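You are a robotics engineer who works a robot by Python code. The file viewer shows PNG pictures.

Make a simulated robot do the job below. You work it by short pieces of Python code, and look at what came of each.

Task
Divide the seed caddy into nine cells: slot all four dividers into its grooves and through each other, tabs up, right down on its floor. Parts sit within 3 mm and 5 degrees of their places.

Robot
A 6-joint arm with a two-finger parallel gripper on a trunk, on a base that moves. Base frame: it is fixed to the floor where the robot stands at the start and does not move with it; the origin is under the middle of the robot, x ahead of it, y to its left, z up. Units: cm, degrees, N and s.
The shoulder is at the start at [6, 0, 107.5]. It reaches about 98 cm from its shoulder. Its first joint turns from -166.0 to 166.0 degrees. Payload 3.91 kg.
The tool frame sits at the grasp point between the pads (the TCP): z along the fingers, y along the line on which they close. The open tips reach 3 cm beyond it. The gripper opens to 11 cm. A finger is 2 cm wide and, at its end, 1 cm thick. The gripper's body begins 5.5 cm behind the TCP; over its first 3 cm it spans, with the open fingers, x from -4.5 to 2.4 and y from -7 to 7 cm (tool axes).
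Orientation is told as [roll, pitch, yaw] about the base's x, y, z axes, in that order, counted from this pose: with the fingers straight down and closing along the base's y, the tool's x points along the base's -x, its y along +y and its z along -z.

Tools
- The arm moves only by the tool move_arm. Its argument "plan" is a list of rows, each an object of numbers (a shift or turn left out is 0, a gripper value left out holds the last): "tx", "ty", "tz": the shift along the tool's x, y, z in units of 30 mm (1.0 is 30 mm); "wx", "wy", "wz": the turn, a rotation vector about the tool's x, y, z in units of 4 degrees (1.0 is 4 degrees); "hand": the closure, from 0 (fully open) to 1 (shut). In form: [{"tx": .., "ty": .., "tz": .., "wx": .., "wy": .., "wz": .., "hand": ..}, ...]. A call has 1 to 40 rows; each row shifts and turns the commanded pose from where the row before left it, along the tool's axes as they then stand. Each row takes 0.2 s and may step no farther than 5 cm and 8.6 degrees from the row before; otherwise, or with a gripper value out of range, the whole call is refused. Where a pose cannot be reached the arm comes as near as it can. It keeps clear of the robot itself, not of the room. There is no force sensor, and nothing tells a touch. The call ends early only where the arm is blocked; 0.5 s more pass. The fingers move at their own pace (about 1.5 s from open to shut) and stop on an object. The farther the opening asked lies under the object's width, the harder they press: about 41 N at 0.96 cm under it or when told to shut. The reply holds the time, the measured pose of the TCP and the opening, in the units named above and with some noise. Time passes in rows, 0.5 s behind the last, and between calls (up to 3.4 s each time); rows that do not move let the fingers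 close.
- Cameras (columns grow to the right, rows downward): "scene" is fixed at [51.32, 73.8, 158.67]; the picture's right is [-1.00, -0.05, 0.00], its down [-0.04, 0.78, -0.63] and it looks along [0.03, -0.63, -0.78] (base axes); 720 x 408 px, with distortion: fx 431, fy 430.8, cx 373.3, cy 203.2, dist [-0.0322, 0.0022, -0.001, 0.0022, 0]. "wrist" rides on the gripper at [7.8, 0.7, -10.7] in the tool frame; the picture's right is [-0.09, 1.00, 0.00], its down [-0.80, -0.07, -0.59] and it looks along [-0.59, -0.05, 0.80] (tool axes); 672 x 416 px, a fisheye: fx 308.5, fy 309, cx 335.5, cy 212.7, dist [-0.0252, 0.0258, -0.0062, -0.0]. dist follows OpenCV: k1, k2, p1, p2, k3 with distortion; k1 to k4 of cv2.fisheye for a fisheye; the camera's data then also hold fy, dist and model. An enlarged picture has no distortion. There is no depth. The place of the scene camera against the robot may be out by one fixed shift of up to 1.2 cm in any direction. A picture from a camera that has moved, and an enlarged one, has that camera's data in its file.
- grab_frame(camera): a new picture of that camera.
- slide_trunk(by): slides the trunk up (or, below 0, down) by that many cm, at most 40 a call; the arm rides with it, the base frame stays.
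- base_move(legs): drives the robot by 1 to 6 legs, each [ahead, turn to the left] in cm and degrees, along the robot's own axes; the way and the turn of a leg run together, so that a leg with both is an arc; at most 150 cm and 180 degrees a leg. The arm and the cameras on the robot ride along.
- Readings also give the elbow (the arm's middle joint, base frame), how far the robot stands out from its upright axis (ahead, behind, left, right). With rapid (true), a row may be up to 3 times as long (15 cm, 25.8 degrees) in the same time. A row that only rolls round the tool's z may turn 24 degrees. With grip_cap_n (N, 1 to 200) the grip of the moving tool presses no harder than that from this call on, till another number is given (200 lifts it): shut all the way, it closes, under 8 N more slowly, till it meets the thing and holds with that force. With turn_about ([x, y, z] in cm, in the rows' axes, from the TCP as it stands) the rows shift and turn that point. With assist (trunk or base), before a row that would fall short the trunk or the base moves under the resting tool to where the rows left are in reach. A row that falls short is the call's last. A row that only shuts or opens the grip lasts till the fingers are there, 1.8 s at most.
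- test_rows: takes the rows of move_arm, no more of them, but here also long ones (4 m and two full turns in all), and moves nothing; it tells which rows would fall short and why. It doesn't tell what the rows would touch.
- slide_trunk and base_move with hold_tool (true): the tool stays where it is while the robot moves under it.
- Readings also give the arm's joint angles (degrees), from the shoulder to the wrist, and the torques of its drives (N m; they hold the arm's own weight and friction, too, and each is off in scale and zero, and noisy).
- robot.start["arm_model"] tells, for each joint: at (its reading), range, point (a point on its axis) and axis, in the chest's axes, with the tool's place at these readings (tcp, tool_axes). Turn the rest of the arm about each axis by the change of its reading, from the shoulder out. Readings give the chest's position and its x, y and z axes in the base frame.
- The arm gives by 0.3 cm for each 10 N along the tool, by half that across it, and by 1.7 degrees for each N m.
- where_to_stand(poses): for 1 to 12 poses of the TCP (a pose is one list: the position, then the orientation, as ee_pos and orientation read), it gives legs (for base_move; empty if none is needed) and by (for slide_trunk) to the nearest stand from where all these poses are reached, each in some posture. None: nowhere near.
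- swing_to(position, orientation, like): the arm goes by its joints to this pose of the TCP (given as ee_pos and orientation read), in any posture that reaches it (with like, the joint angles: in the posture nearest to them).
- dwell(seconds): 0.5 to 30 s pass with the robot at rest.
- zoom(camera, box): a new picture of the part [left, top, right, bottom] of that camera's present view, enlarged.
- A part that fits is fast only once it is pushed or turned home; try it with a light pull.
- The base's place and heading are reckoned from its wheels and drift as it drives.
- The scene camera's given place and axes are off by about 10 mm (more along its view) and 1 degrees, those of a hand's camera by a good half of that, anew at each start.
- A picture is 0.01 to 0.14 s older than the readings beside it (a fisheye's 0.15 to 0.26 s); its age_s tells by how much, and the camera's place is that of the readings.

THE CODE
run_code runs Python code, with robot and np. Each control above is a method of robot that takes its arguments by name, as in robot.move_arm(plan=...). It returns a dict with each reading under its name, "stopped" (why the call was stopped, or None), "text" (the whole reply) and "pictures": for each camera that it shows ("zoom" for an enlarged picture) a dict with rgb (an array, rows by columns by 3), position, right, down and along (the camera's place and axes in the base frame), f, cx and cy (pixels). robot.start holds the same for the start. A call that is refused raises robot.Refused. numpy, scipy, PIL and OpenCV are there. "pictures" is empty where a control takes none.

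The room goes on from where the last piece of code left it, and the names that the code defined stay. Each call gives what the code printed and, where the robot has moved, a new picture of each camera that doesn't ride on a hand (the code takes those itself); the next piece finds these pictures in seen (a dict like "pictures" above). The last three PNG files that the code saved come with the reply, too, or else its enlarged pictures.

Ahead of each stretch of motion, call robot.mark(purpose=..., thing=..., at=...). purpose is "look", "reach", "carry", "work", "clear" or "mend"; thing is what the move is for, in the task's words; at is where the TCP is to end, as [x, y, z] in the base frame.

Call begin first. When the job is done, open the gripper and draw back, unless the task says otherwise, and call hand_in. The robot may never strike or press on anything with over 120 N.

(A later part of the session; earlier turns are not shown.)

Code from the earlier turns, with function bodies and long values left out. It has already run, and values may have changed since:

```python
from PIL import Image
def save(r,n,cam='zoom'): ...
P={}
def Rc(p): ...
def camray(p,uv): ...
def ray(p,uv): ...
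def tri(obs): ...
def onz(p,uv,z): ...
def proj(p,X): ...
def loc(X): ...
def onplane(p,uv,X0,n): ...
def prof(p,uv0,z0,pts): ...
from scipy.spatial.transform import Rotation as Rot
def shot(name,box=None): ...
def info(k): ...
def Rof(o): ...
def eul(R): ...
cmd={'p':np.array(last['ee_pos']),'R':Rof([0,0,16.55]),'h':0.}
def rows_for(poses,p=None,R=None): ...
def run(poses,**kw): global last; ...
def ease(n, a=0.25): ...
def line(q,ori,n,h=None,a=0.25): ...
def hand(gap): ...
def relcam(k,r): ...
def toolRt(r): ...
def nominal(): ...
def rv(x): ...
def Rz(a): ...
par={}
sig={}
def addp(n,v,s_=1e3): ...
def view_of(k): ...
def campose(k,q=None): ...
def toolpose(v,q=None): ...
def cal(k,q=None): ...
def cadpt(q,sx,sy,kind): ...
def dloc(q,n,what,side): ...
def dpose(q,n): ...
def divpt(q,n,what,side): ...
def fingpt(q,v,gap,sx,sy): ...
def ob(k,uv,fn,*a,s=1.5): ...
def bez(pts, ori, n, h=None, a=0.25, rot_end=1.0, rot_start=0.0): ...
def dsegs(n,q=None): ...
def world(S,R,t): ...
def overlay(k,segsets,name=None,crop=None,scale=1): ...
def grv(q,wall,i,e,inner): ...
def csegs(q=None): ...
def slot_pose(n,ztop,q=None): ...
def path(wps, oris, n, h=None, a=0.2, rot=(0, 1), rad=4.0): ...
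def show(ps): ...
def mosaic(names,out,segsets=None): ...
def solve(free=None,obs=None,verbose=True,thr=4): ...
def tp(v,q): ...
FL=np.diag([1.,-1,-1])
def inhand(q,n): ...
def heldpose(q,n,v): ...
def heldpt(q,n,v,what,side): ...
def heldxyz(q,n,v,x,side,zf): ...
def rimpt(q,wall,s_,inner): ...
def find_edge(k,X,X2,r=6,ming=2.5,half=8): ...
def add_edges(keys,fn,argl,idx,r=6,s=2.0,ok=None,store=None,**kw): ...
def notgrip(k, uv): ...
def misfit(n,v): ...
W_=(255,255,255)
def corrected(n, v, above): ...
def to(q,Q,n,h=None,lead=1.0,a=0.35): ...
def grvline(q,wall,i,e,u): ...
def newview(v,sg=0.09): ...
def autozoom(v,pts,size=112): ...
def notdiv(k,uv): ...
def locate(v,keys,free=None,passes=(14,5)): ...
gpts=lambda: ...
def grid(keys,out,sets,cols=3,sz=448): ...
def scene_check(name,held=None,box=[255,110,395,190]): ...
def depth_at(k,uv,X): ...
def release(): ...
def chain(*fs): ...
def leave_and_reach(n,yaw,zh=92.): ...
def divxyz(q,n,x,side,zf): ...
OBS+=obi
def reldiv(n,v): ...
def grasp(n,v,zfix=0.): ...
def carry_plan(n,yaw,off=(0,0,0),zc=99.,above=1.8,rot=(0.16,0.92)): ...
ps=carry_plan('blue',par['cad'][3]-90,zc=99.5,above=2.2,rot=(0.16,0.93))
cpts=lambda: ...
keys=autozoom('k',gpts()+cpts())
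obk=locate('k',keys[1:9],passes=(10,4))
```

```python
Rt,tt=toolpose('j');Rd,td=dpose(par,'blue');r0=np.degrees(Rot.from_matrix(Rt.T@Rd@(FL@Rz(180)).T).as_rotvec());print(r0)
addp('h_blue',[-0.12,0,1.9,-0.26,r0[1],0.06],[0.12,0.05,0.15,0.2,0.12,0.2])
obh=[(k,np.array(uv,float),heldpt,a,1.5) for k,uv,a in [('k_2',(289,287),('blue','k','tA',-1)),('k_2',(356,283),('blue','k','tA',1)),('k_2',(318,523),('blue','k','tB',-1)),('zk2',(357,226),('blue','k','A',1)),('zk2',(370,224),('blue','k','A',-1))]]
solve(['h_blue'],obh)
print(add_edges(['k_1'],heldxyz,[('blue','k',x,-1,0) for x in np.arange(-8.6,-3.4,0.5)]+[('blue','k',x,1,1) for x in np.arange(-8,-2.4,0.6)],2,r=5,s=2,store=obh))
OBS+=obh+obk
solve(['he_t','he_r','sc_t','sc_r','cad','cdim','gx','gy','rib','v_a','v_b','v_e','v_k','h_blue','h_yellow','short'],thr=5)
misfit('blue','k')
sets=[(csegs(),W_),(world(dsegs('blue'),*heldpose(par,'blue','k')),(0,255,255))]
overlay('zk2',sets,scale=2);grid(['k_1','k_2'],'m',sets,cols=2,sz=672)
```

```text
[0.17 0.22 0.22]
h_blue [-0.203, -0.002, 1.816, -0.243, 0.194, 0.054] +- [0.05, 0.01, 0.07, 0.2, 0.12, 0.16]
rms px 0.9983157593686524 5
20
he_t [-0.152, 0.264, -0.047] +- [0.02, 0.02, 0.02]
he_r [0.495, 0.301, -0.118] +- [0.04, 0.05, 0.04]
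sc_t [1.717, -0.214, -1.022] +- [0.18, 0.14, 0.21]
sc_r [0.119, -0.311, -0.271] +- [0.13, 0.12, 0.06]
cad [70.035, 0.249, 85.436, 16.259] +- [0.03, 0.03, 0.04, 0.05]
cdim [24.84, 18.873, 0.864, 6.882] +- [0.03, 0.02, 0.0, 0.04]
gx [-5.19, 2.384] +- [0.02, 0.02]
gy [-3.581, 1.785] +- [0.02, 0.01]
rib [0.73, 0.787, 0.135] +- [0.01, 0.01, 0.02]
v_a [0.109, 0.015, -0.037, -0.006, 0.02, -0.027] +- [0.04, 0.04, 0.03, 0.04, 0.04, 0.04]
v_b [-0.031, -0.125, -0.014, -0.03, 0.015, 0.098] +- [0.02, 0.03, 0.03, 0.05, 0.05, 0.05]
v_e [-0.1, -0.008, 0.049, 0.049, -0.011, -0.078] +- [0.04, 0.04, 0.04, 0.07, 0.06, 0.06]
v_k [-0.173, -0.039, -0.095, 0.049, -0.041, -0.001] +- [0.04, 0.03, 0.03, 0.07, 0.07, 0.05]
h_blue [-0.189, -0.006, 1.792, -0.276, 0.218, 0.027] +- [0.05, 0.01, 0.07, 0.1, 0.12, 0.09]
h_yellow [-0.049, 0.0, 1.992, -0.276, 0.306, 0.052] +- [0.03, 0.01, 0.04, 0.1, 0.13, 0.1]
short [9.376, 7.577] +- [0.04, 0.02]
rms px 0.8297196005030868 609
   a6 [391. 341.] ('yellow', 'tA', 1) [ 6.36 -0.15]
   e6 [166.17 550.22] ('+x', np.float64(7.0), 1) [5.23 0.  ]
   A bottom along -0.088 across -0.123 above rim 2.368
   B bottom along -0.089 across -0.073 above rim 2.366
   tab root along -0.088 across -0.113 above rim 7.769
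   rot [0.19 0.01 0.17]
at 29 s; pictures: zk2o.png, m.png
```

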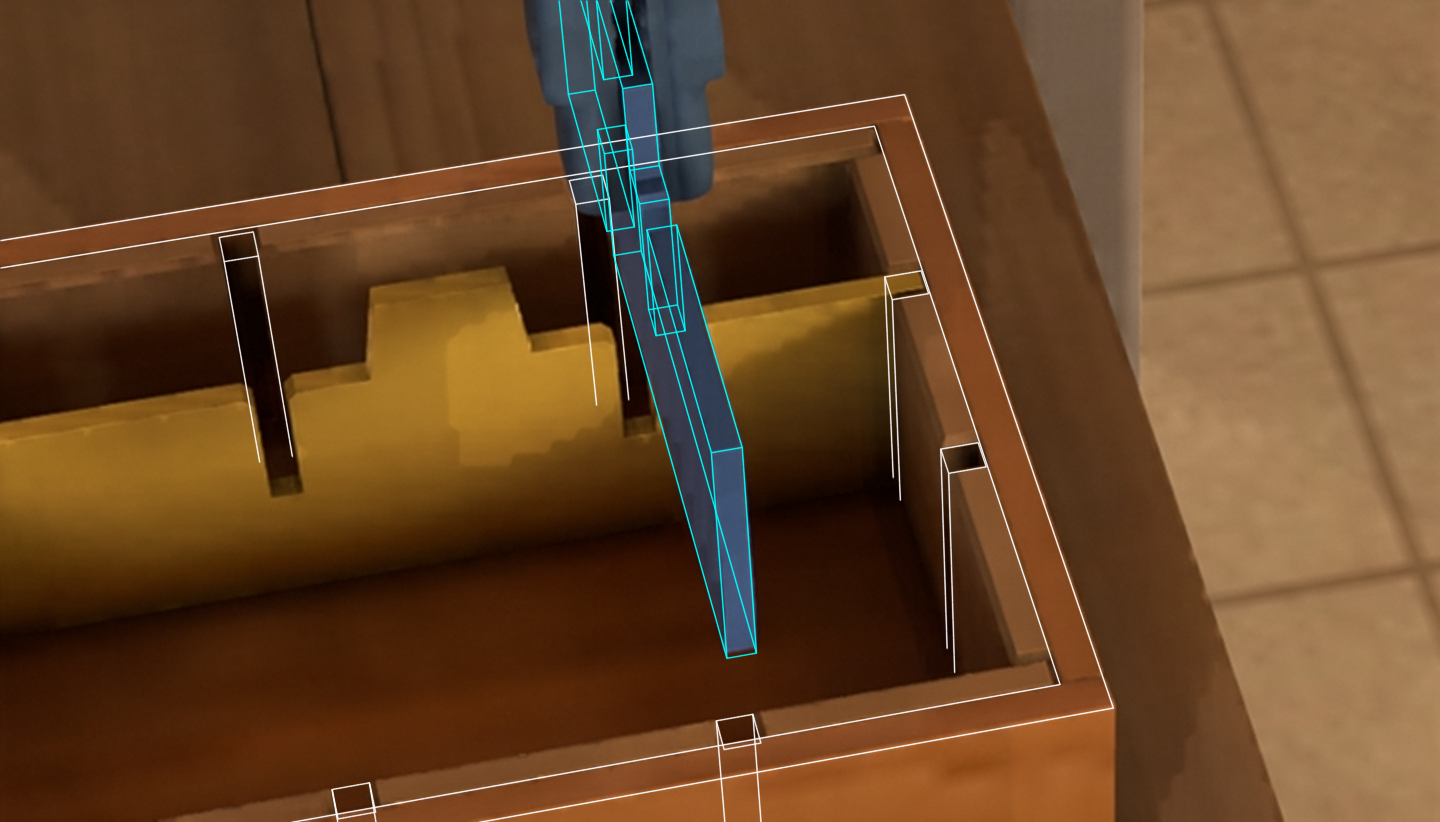

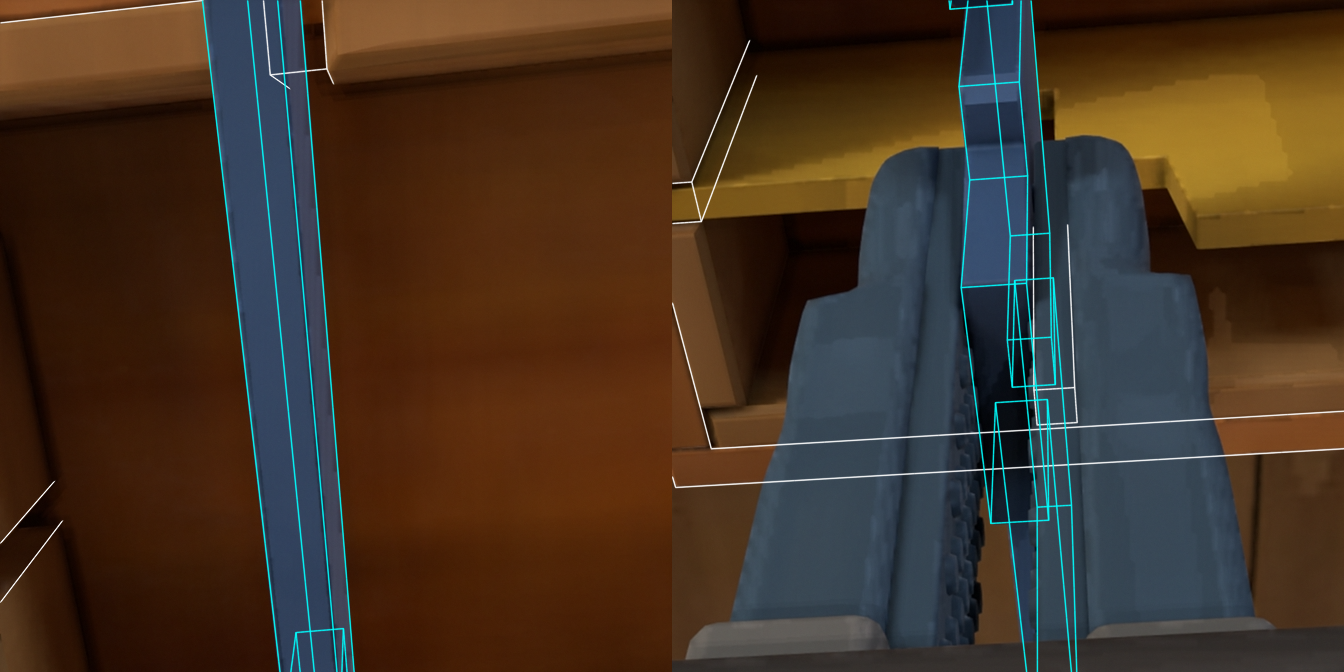

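```python
q_,Q=corrected('blue','k',0.25);q_[:2]=cmd['p'][:2]+0.6*(q_[:2]-cmd['p'][:2]);print(q_,eul(Q))
robot.mark(purpose='carry',thing='blue divider',at=[float(q_[0]),float(q_[1]),87.0])
r=run(to(q_,Q,3,lead=0.7))
```

```text
[65.38 -2.09 92.92] [ -0.19  -0.01 -73.92]
t 30.4 stopped None ee [65.24, -1.79, 92.76] [-0.1, -0.2, -73.5] gap 0.55 | cmd [65.38 -2.09 92.92] [ -0.19  -0.01 -73.92]
 joints [21.4, 29.5, 0.0, 113.3, -0.3, 37.3, 69.0] tq [-0.4, -18.48, -0.79, -6.61, -0.1, -0.1, 0.03] chest [11.3, 0.54, 107.53]
at 30 s; pictures: scene
```

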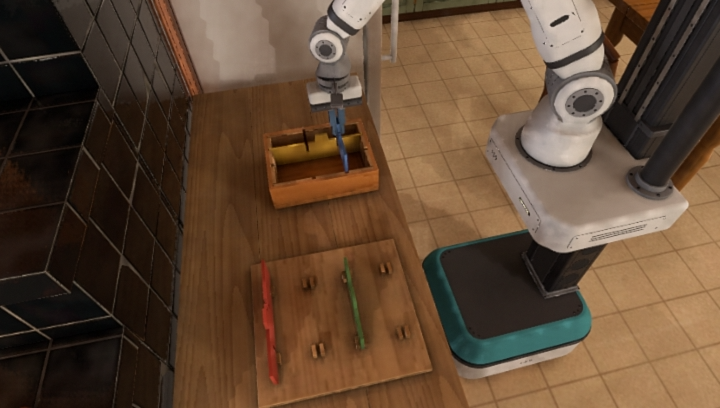

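```python
def check(n,v,prev=None,box=[300,110,390,180],passes=(12,4)):
    newview(v,0.15)
    if prev is not None:
        par['v_'+v][:3]=par['v_'+prev][:3];sig['v_'+v][0][:3]=par['v_'+prev][:3]
    keys=autozoom(v,gpts()+cpts());keys=[k for k in keys if P[k]['f']>800]
    shot(v+'_1',[275,0,395,120]);shot(v+'_2',[265,130,405,270])
    o=locate(v,keys,passes=passes);misfit(n,v)
    sets=[(csegs(),W_),(world(dsegs(n),*heldpose(par,n,v)),(0,255,255))]
    scene_check('z'+v,box=box);grid(keys[:7]+[v+'_1',v+'_2'],'m',sets)
    return o
o=check('blue','l','k')
```

```text
tool [65.51 -1.95 92.71] [ -0.05  -0.12 -73.45] cmd [65.38 -2.09 92.92] [ -0.19  -0.01 -73.92]
edges 68 16
rms px 2.2767079406712307 84
edges 63 9
v_l [-0.237, 0.055, 0.205, -0.114, -0.047, -0.091] +- [0.02, 0.02, 0.02, 0.08, 0.07, 0.04]
rms px 0.7172754047000927 72
   l_z1 [411.36 370.43] ('-y', np.float64(4.0), 1) [3.52 0.  ]
   l_z1 [549.94 369.6 ] ('-y', np.float64(6.0), 1) [-3.55  0.  ]
   A bottom along 0.021 across 0.006 above rim 0.285
   B bottom along 0.021 across 0.055 above rim 0.292
   tab root along 0.018 across 0.011 above rim 5.691
   rot [ 0.24 -0.03  0.17]
at 30 s; pictures: l_2.png, zl.png, m.png
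```

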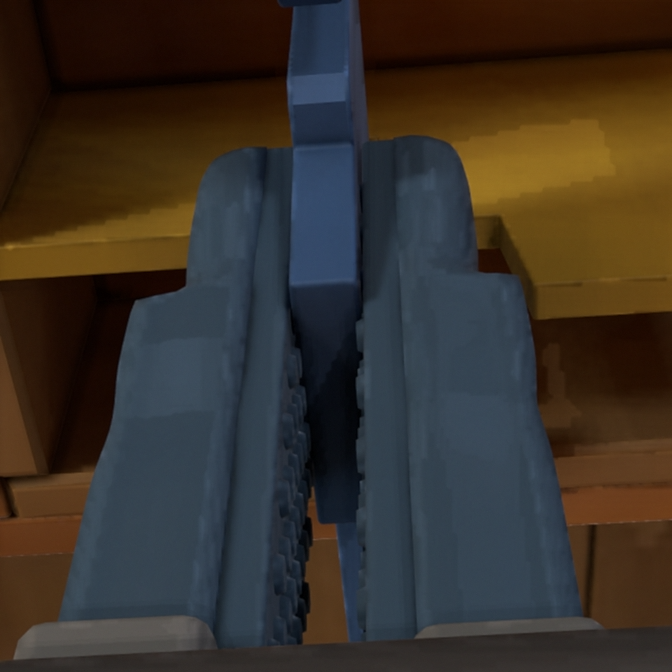

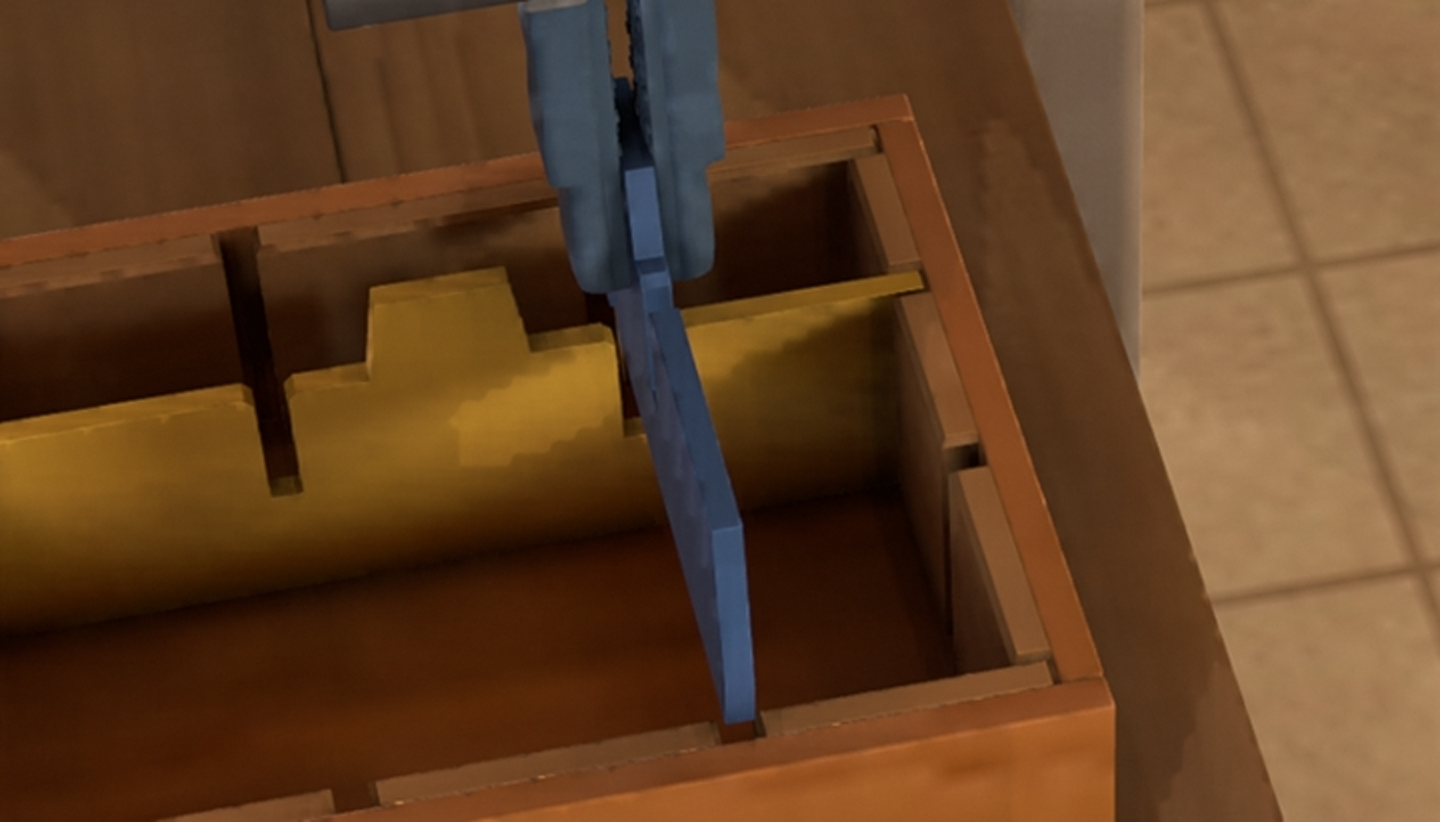

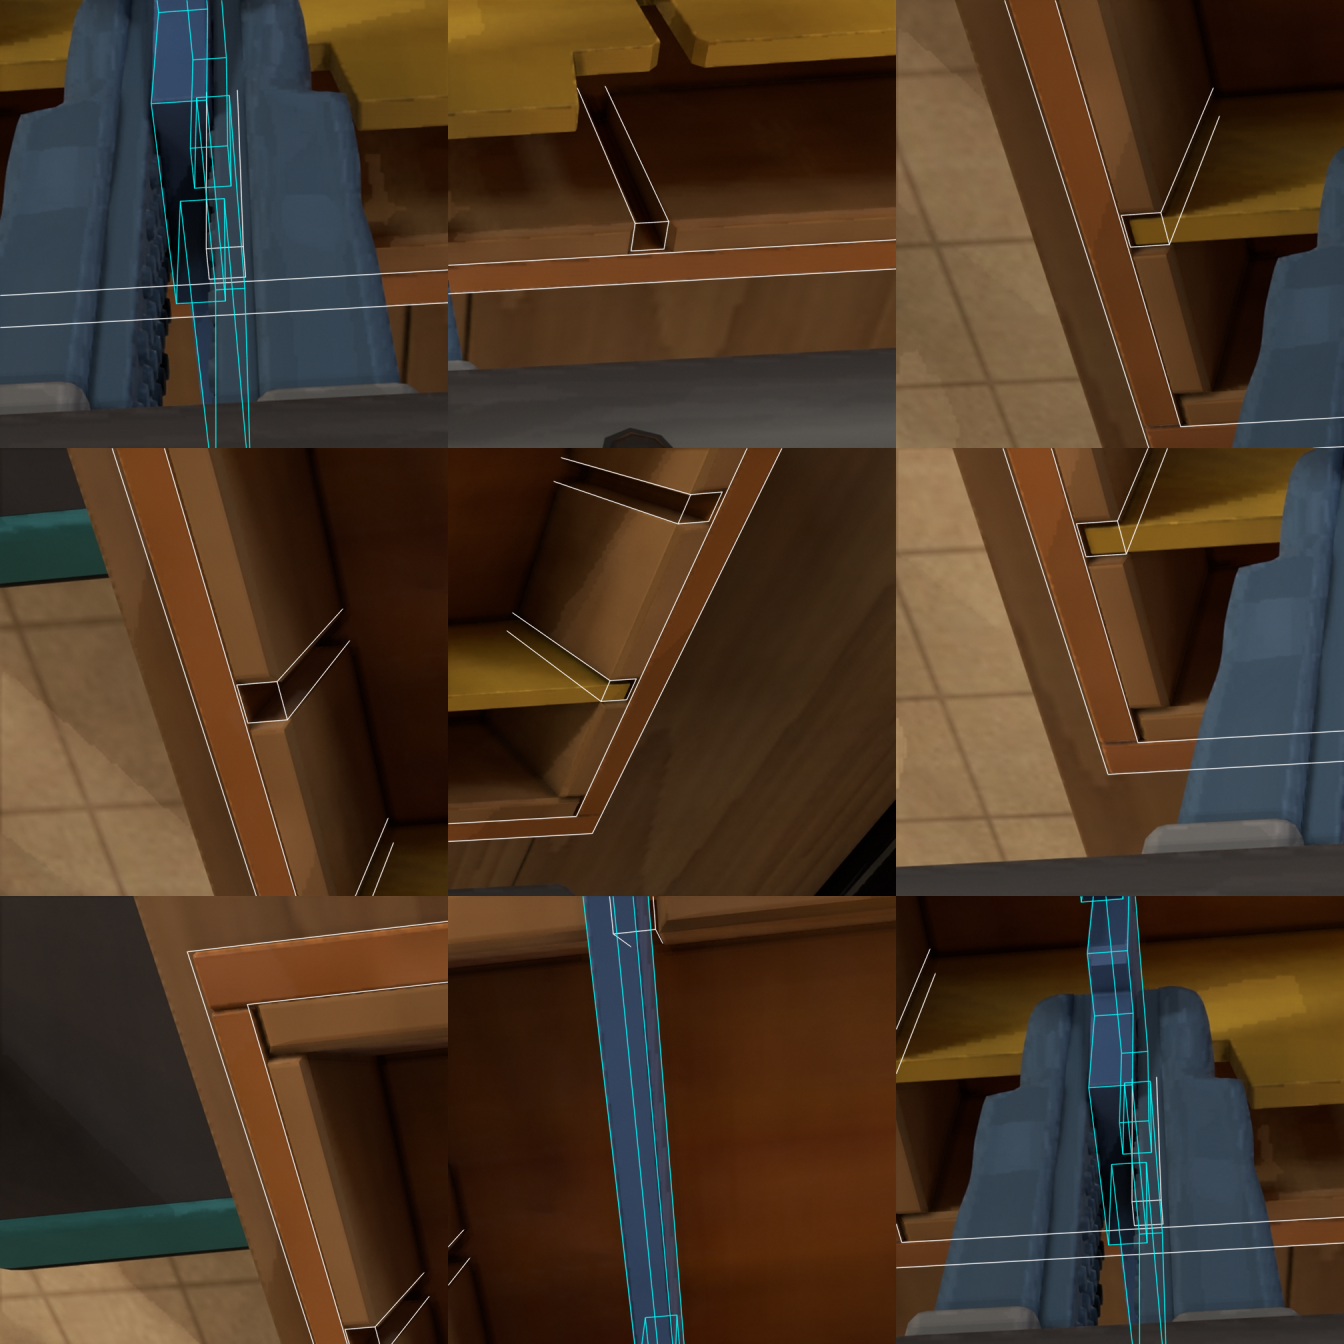

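```python
q_=cmd['p']+[-0.02,0,-3.65]
robot.mark(purpose='work',thing='blue divider',at=[float(q_[0]),float(q_[1]),87.0])
r=run(to(q_,cmd['R'],8,a=0.2))
```

```text
t 32.6 stopped None ee [65.23, -1.86, 89.16] [0.0, -0.2, -73.6] gap 0.55 | cmd [65.36 -2.09 89.27] [ -0.19  -0.01 -73.92]
 joints [21.4, 33.4, 0.0, 114.0, -0.4, 32.4, 69.0] tq [-0.26, -19.23, -0.77, -5.56, -0.23, 0.45, 0.03] chest [11.31, 0.54, 107.52]
at 33 s; pictures: scene
```

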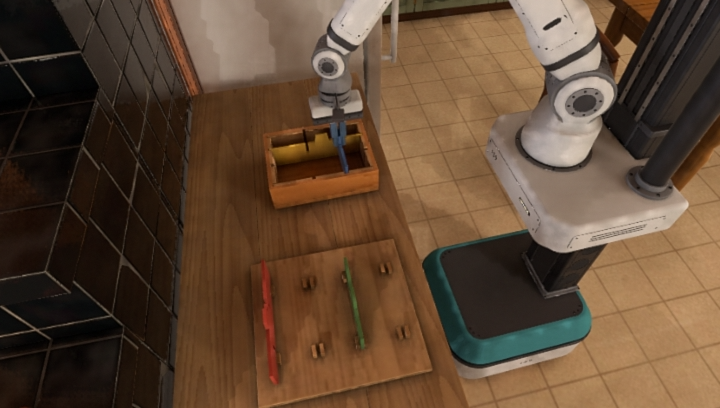

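```python
o=check('blue','m','l',passes=(20,8,4))
```

```text
tool [65.41 -1.96 89.09] [  0.04  -0.35 -73.53] cmd [65.36 -2.09 89.27] [ -0.19  -0.01 -73.92]
edges 65 10
rms px 3.1699497562017167 75
edges 64 9
rms px 1.0198845484777952 73
edges 59 9
v_m [-0.232, 0.072, 0.034, 0.104, -0.035, 0.008] +- [0.01, 0.01, 0.01, 0.08, 0.05, 0.03]
rms px 0.4322722882197423 68
   A bottom along -0.001 across -0.065 above rim -3.508
   B bottom along -0.001 across -0.008 above rim -3.496
   tab root along -0.005 across -0.069 above rim 1.901
   rot [ 0.38 -0.04  0.19]
at 33 s; pictures: m_2.png, zm.png, m.png
```

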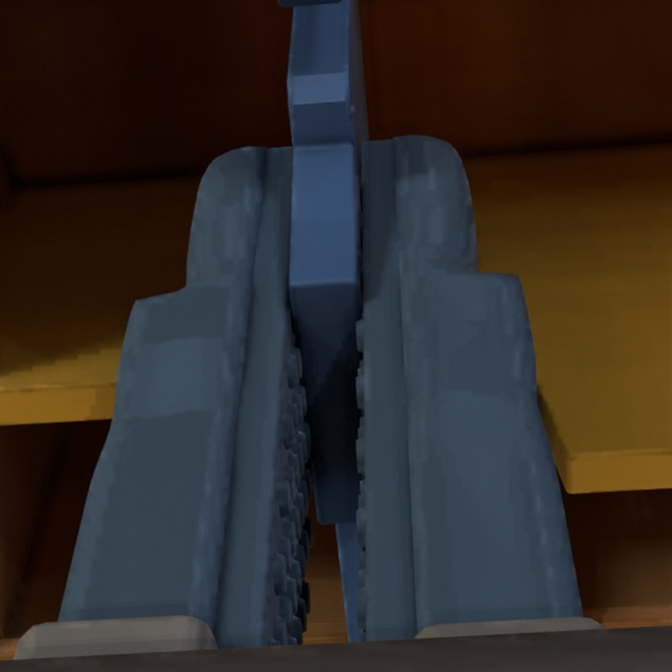

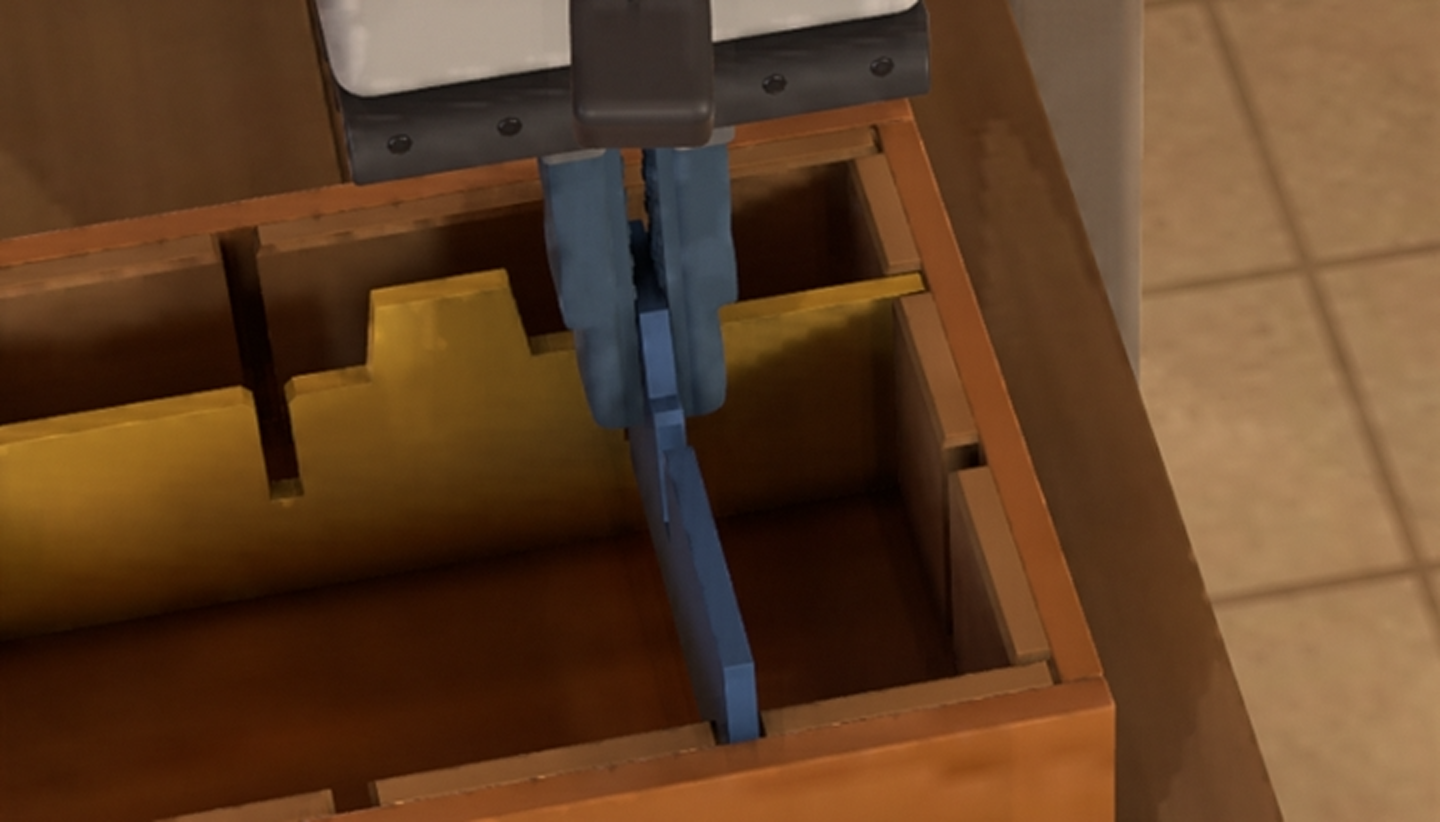

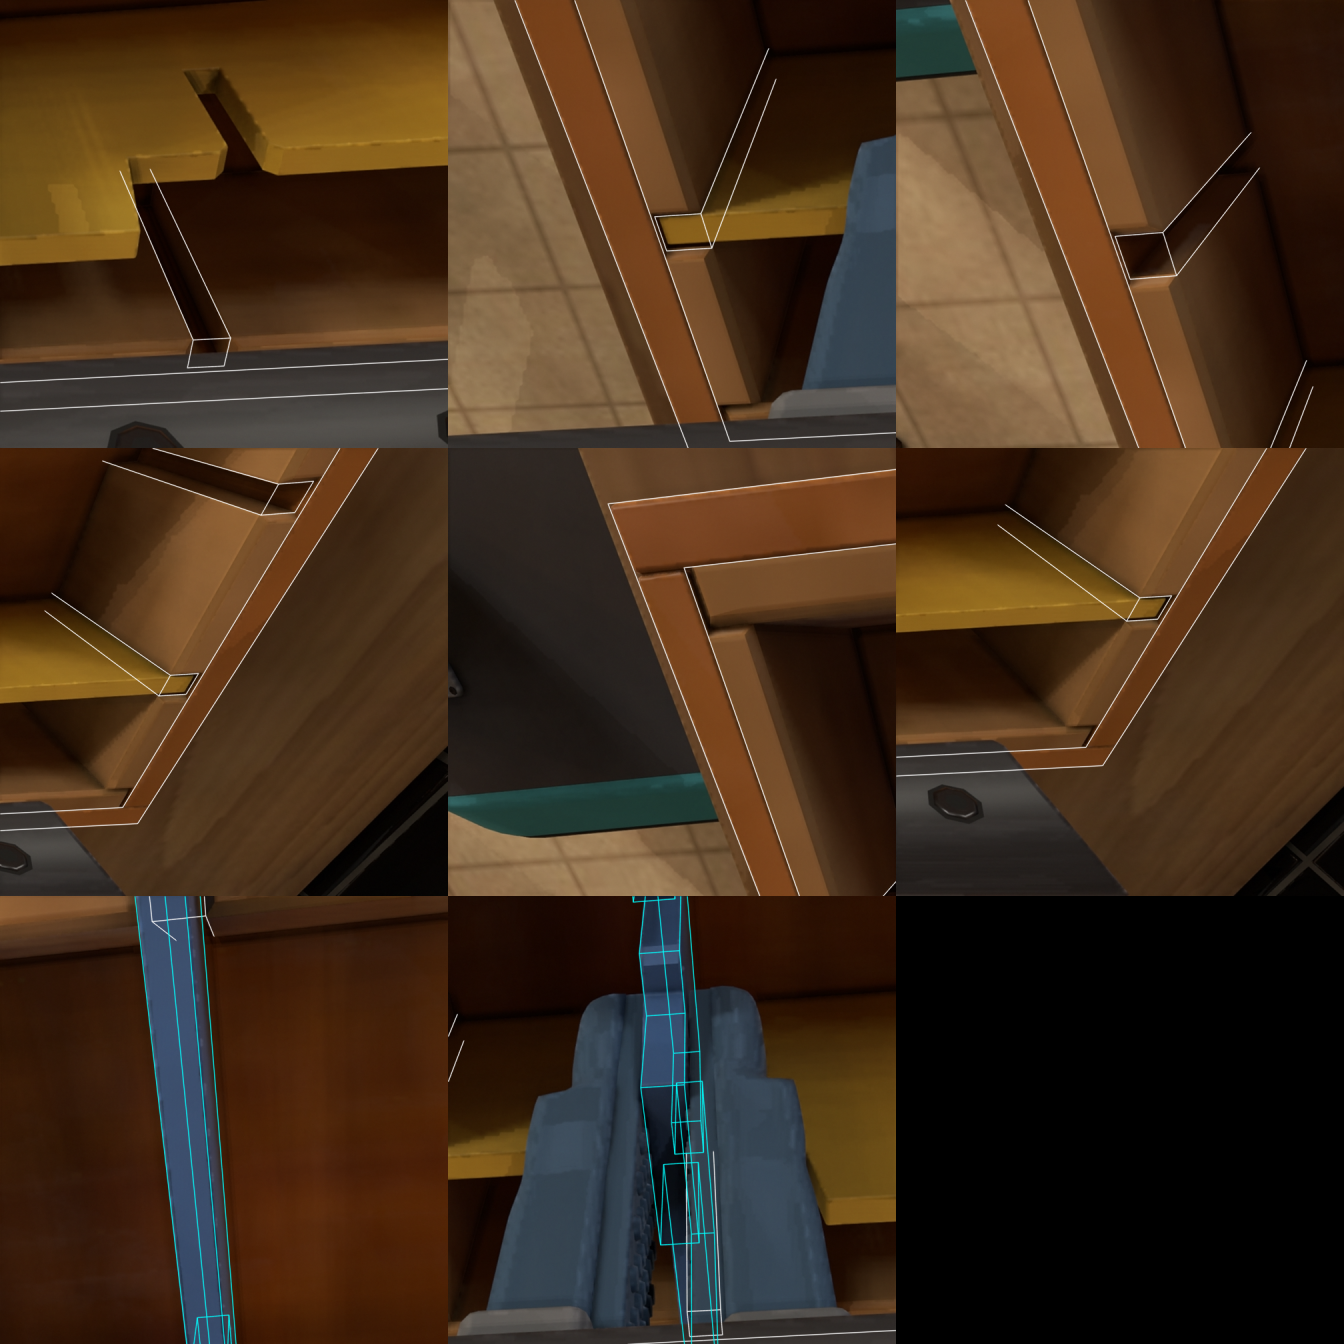

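```python
q_=cmd['p']+[0.02,0,-2.06-0.25]
robot.mark(purpose='work',thing='blue divider',at=q_.tolist())
r=run(to(q_,cmd['R'],5))
```

```text
t 33.8 stopped None ee [65.29, -1.86, 86.79] [-0.1, -0.2, -73.5] gap 0.55 | cmd [65.38 -2.09 86.96] [ -0.19  -0.01 -73.92]
 joints [21.4, 36.1, 0.0, 113.9, -0.4, 30.0, 69.0] tq [-0.41, -17.37, -0.75, -5.29, -0.01, -0.13, -0.06] chest [11.27, 0.54, 107.53]
at 34 s; pictures: scene
```

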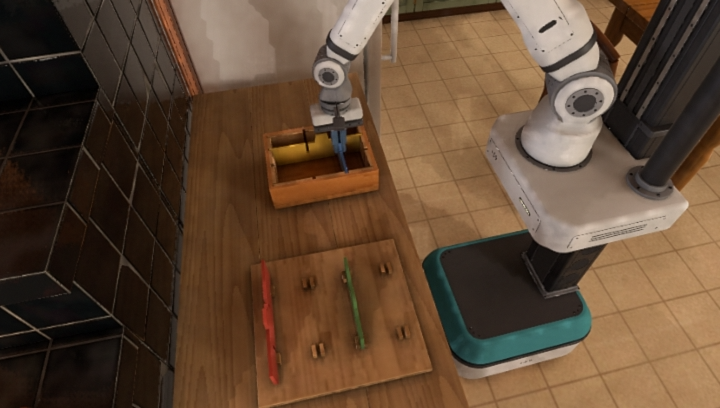

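```python
o=check('blue','n','m',passes=(20,8,4))
```

```text
tool [65.47 -2.04 86.97] [ -0.06  -0.14 -73.45] cmd [65.38 -2.09 86.96] [ -0.19  -0.01 -73.92]
edges 20 6
rms px 0.9038641940548278 26
edges 20 6
rms px 0.902858847236348 26
edges 20 5
v_n [-0.257, 0.147, 0.027, -0.007, -0.002, -0.038] +- [0.01, 0.01, 0.02, 0.07, 0.08, 0.07]
rms px 0.7165207897044835 25
   n_z0 [372.07 417.26] ('-x', 0, 1, 0.7) [-4.56  0.  ]
   A bottom along -0.007 across -0.063 above rim -5.626
   B bottom along -0.008 across 0.003 above rim -5.647
   tab root along -0.001 across -0.048 above rim -0.235
   rot [0.22 0.07 0.22]
at 34 s; pictures: n_2.png, zn.png, m.png
```

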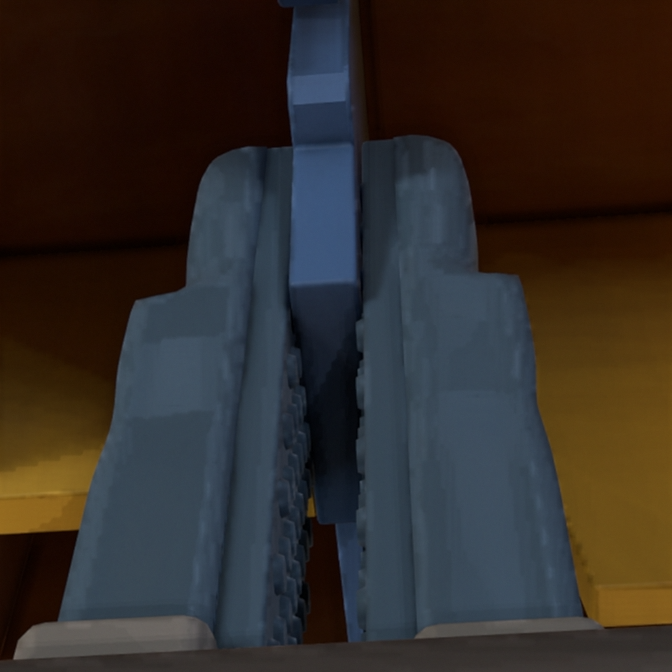

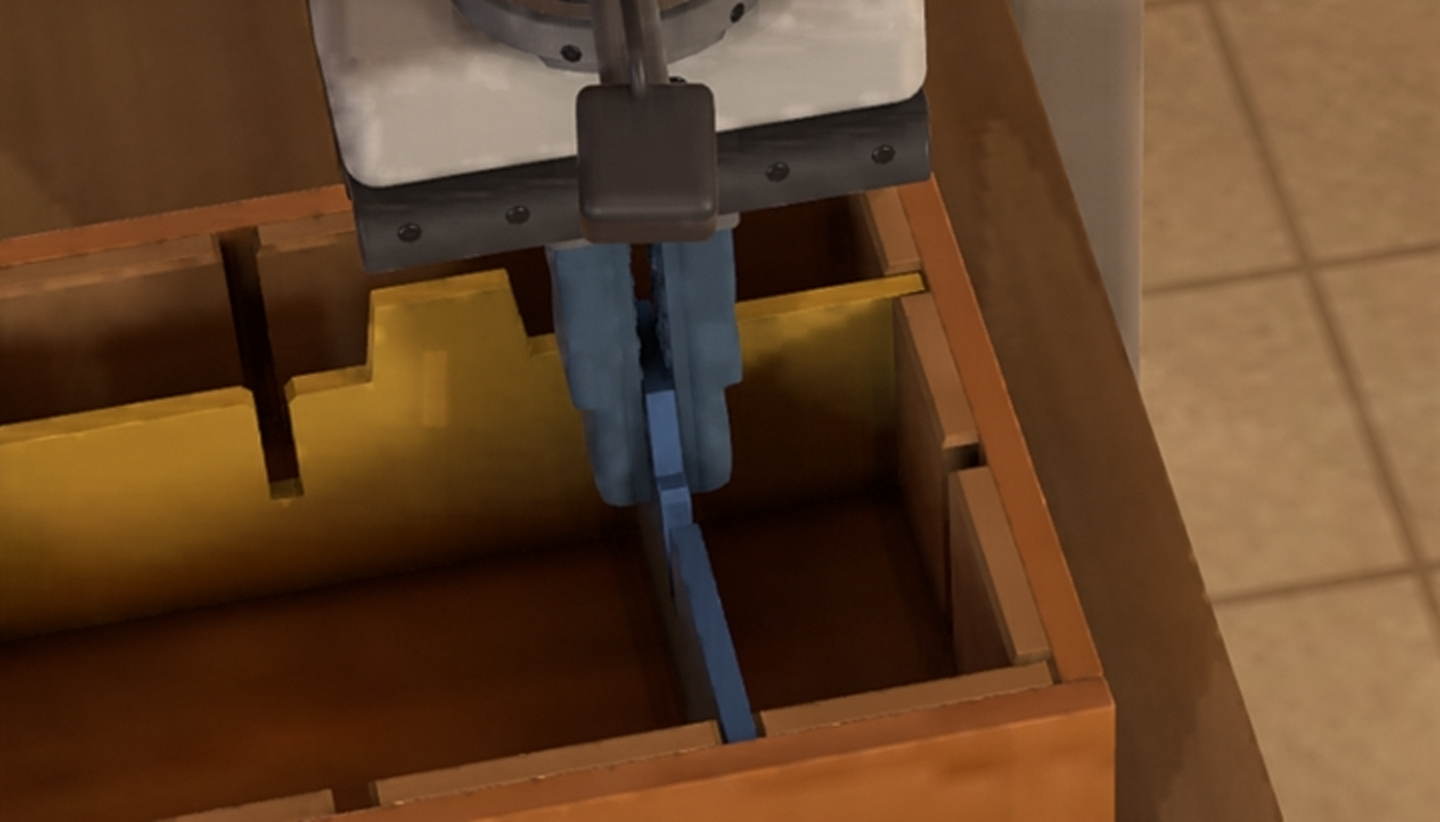

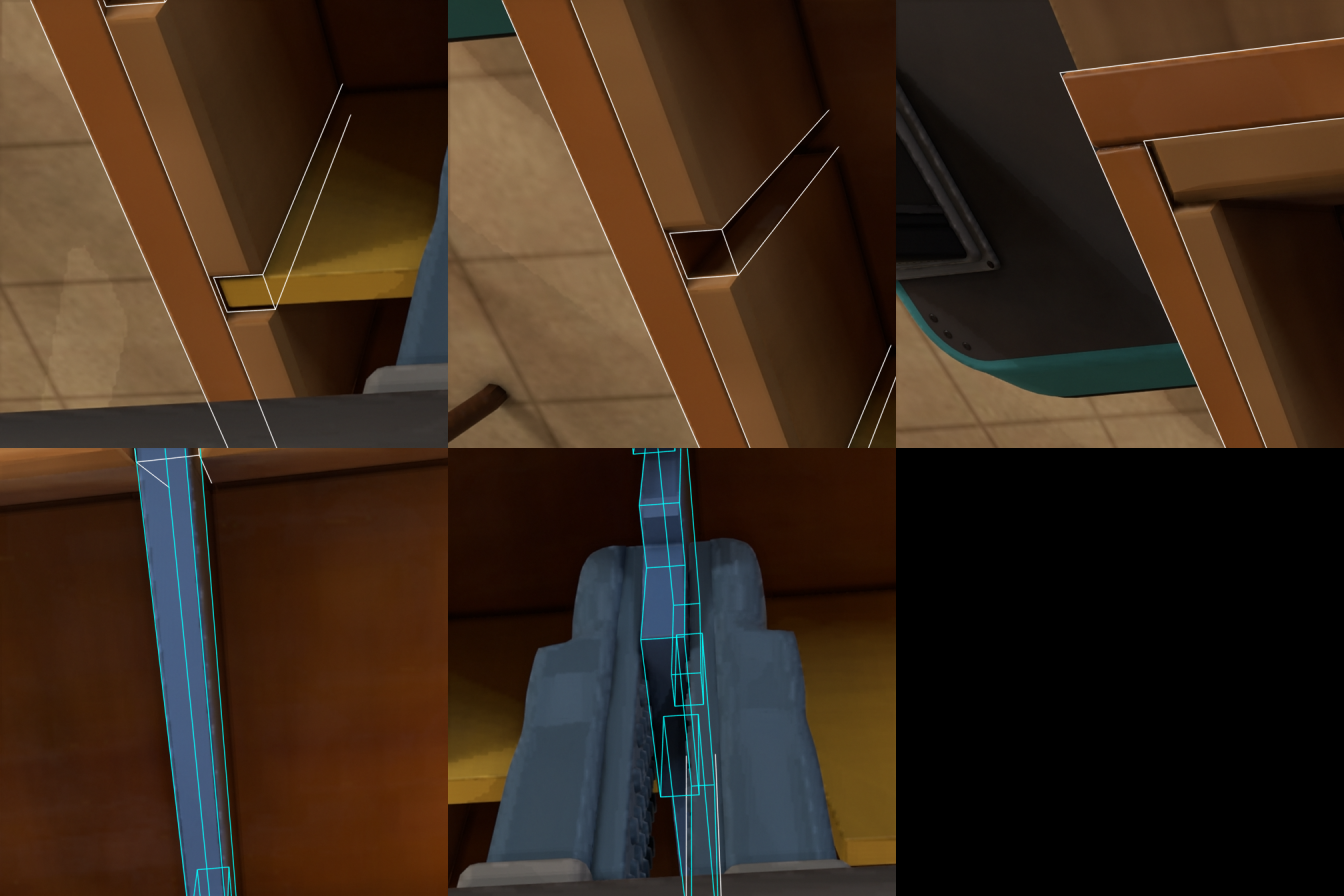

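```python
def release(): return [(cmd['p'].copy(),cmd['R'],hand(2.6))]
def leave_and_reach(n,yaw,zh=92.):
    y=par[n];p1=release();p0=cmd['p']
    ps=path([[p0[0],p0[1],96.5],[y[0],y[1],96.5],[y[0],y[1],zh]],[0,0,yaw],None,None,a=0.16,rot=(0.1,0.93),rad=[(5,8),(9,4.3)])
    return p1,[(a,b,hand(2.6) if i<4 else hand(3.6)) for i,(a,b,_) in enumerate(ps)]
p1,p2=leave_and_reach('red',par['red'][2]-180);show(p1+p2);tr=robot.test_rows(plan=rows_for(p1+p2))['text'];print(tr)
if tr.startswith('every'):
    robot.mark(purpose='clear',thing='blue divider',at=p1[-1][0].tolist());r=run(p1)
    robot.mark(purpose='reach',thing='red divider',at=[float(par['red'][0]),float(par['red'][1]),86.9]);r=run(p2)
```

```text
[65.38 -2.09 86.96] [ -0.19  -0.01 -73.92] 0.7642792384406165
[65.38 -2.09 87.44] [ -0.19  -0.01 -73.92] 0.7642792384406165
[65.38 -2.09 88.88] [ -0.19  -0.01 -73.92] 0.7642792384406165
[65.38 -2.09 91.25] [ -0.19  -0.01 -73.92] 0.7642792384406165
[65.48 -1.52 93.82] [ -0.18  -0.01 -73.94] 0.7642792384406165
[65.99  1.1  95.84] [ -0.17  -0.01 -73.98] 0.6736174070716228
[66.79  5.27 96.49] [ -0.16  -0.01 -74.05] 0.6736174070716228
[67.63  9.63 96.5 ] [ -0.14  -0.01 -74.14] 0.6736174070716228
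[68.47 13.98 96.5 ] [ -0.12  -0.   -74.23] 0.6736174070716228
[69.31 18.34 96.5 ] [ -0.1   -0.   -74.32] 0.6736174070716228
[70.15 22.7  96.5 ] [ -0.07  -0.   -74.41] 0.6736174070716228
[70.99 27.06 96.5 ] [ -0.05  -0.   -74.5 ] 0.6736174070716228
[71.83 31.42 96.5 ] [ -0.03  -0.   -74.58] 0.6736174070716228
[72.67 35.77 96.45] [ -0.02  -0.   -74.66] 0.6736174070716228
[73.47 39.91 95.7 ] [ -0.    -0.   -74.72] 0.6736174070716228
[73.94 42.32 93.89] [  0.     0.   -74.73] 0.6736174070716228
[74.02 42.75 92.48] [  0.     0.   -74.73] 0.6736174070716228
[74.02 42.76 92.  ] [  0.     0.   -74.73] 0.6736174070716228
every row is in reach
t 34.6 stopped None ee [65.33, -1.73, 86.79] [-0.1, -0.1, -73.5] gap 2.61 | cmd [65.38 -2.09 86.96] [ -0.19  -0.01 -73.92]
 joints [21.4, 36.2, 0.0, 113.9, -0.4, 29.9, 69.0] tq [-0.26, -19.9, -0.82, -5.71, -0.1, -0.09, 0.02] chest [11.29, 0.54, 107.52]
t 38.4 stopped None ee [73.75, 43.21, 91.83] [0.1, -0.1, -74.5] gap 3.62 | cmd [74.02 42.76 92.  ] [  0.     0.   -74.73]
 joints [-19.2, 56.6, 0.0, 61.5, -0.1, 61.9, 110.4] tq [-0.03, -27.31, -0.89, -8.57, -0.01, -0.14, -0.02] chest [11.3, 0.55, 107.53]
at 38 s; pictures: scene
```

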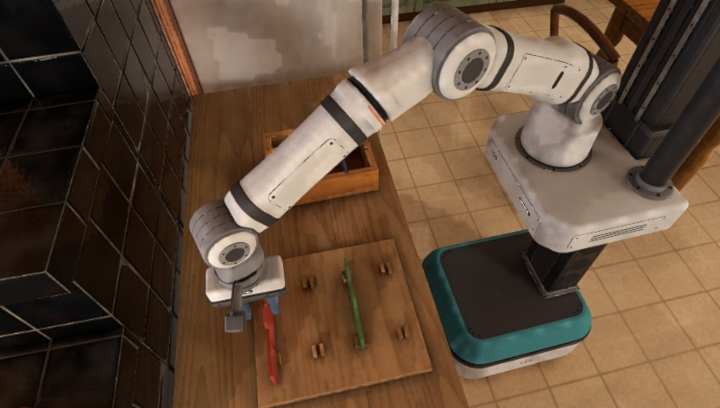

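```python
newview('o',0.2);shot('o_1',[275,0,395,120]);shot('o_2',[265,110,415,260])
alld=[(world(dsegs(n),*dpose(par,n)),(255,255,255)) for n in('green','red')]
scene_check('zo');grid(['o_1','o_2'],'m',None,cols=2,sz=672);grid(['o_1','o_2'],'m2',alld,cols=2,sz=672)
```

```text
tool [74.02 43.02 91.77] [  0.06  -0.08 -74.65] cmd [74.02 42.76 92.  ] [  0.     0.   -74.73]
at 38 s; pictures: zo.png, m.png, m2.png
```

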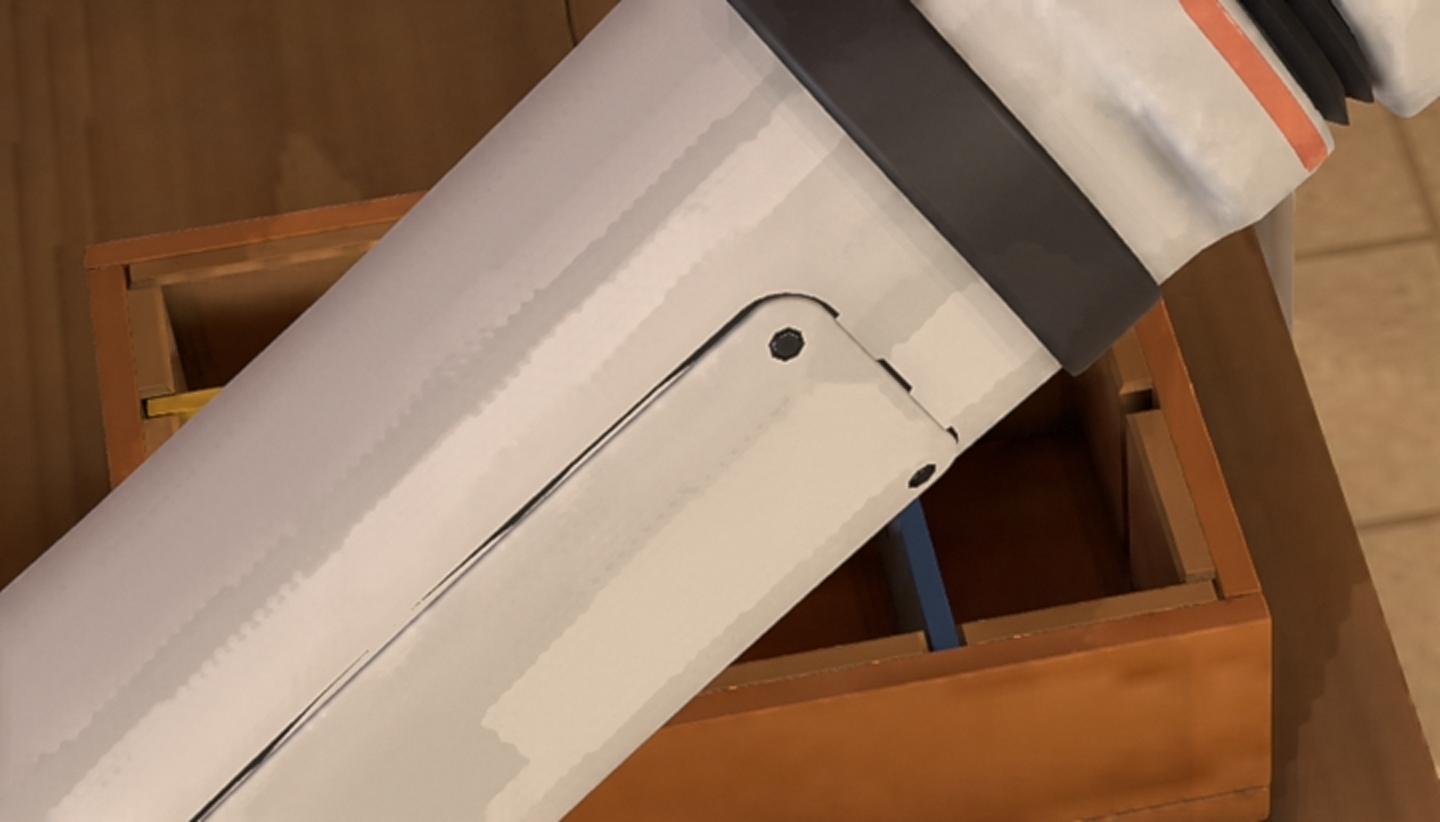

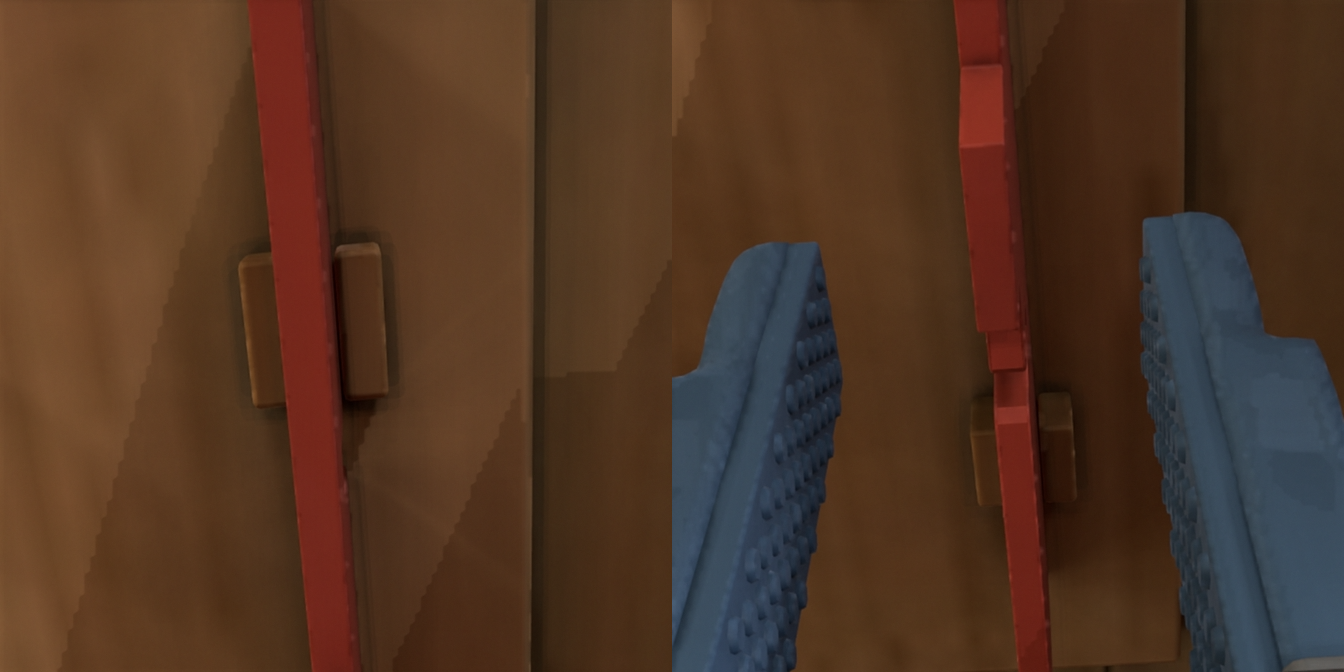

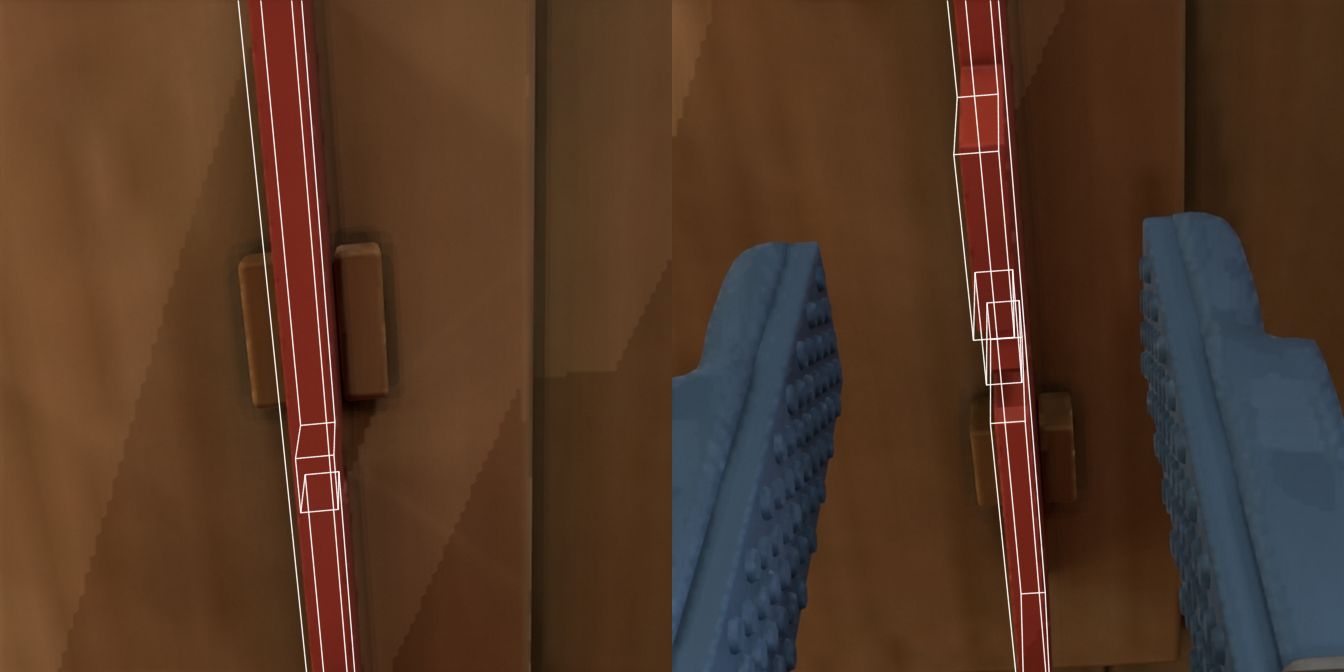

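```python
sig['v_o']=(np.zeros(6),np.array([.2,.2,.12,.1,.1,.15]))
obi=[(k,np.array(uv,float),divpt,a,1.5) for k,uv,a in [('o_2',(288,148),('red','tB',1)),('o_2',(332,145),('red','tB',-1)),('o_2',(305,332),('red','tA',1)),('o_2',(346,329),('red','tA',-1))]]
solve(['v_o'],obi)
print(add_edges(['o_1'],divxyz,[('red',x,1,0) for x in np.arange(2.5,8.6,0.6)],1,r=6,store=obi),add_edges(['o_2'],divxyz,[('red',x,1,0) for x in np.arange(-12,-4.6,1)],1,r=5,store=obi))
solve(['v_o'],obi);reldiv('red','o')
R,t=toolpose('o');y=par['red']
assert np.linalg.norm(t[:2]-y[:2])<0.5
r=grasp('red','o')
```

```text
v_o [-0.062, -0.037, 0.149, -0.01, -0.001, 0.048] +- [0.02, 0.05, 0.1, 0.1, 0.1, 0.15]
rms px 0.745401804288863 4
11 5
v_o [-0.061, -0.038, 0.146, -0.007, -0.006, 0.123] +- [0.01, 0.05, 0.1, 0.1, 0.1, 0.07]
rms px 0.33683115974639793 20
tool [73.95 42.98 91.91] [  0.07  -0.09 -74.53] divider in tool [-0.22 -0.01  7.04] [0.37 0.09 0.2 ]
t 40.3 stopped None ee [73.87, 42.77, 86.7] [0.2, -0.1, -74.5] gap 0.54 | cmd [74.09 42.53 86.96] [  0.     0.   -74.73]
 joints [-19.0, 60.1, 0.0, 62.8, -0.1, 57.0, 110.3] tq [-0.72, -27.57, -0.82, -7.76, -0.02, 0.16, 0.05] chest [11.31, 0.55, 107.52]
at 40 s; pictures: scene
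```

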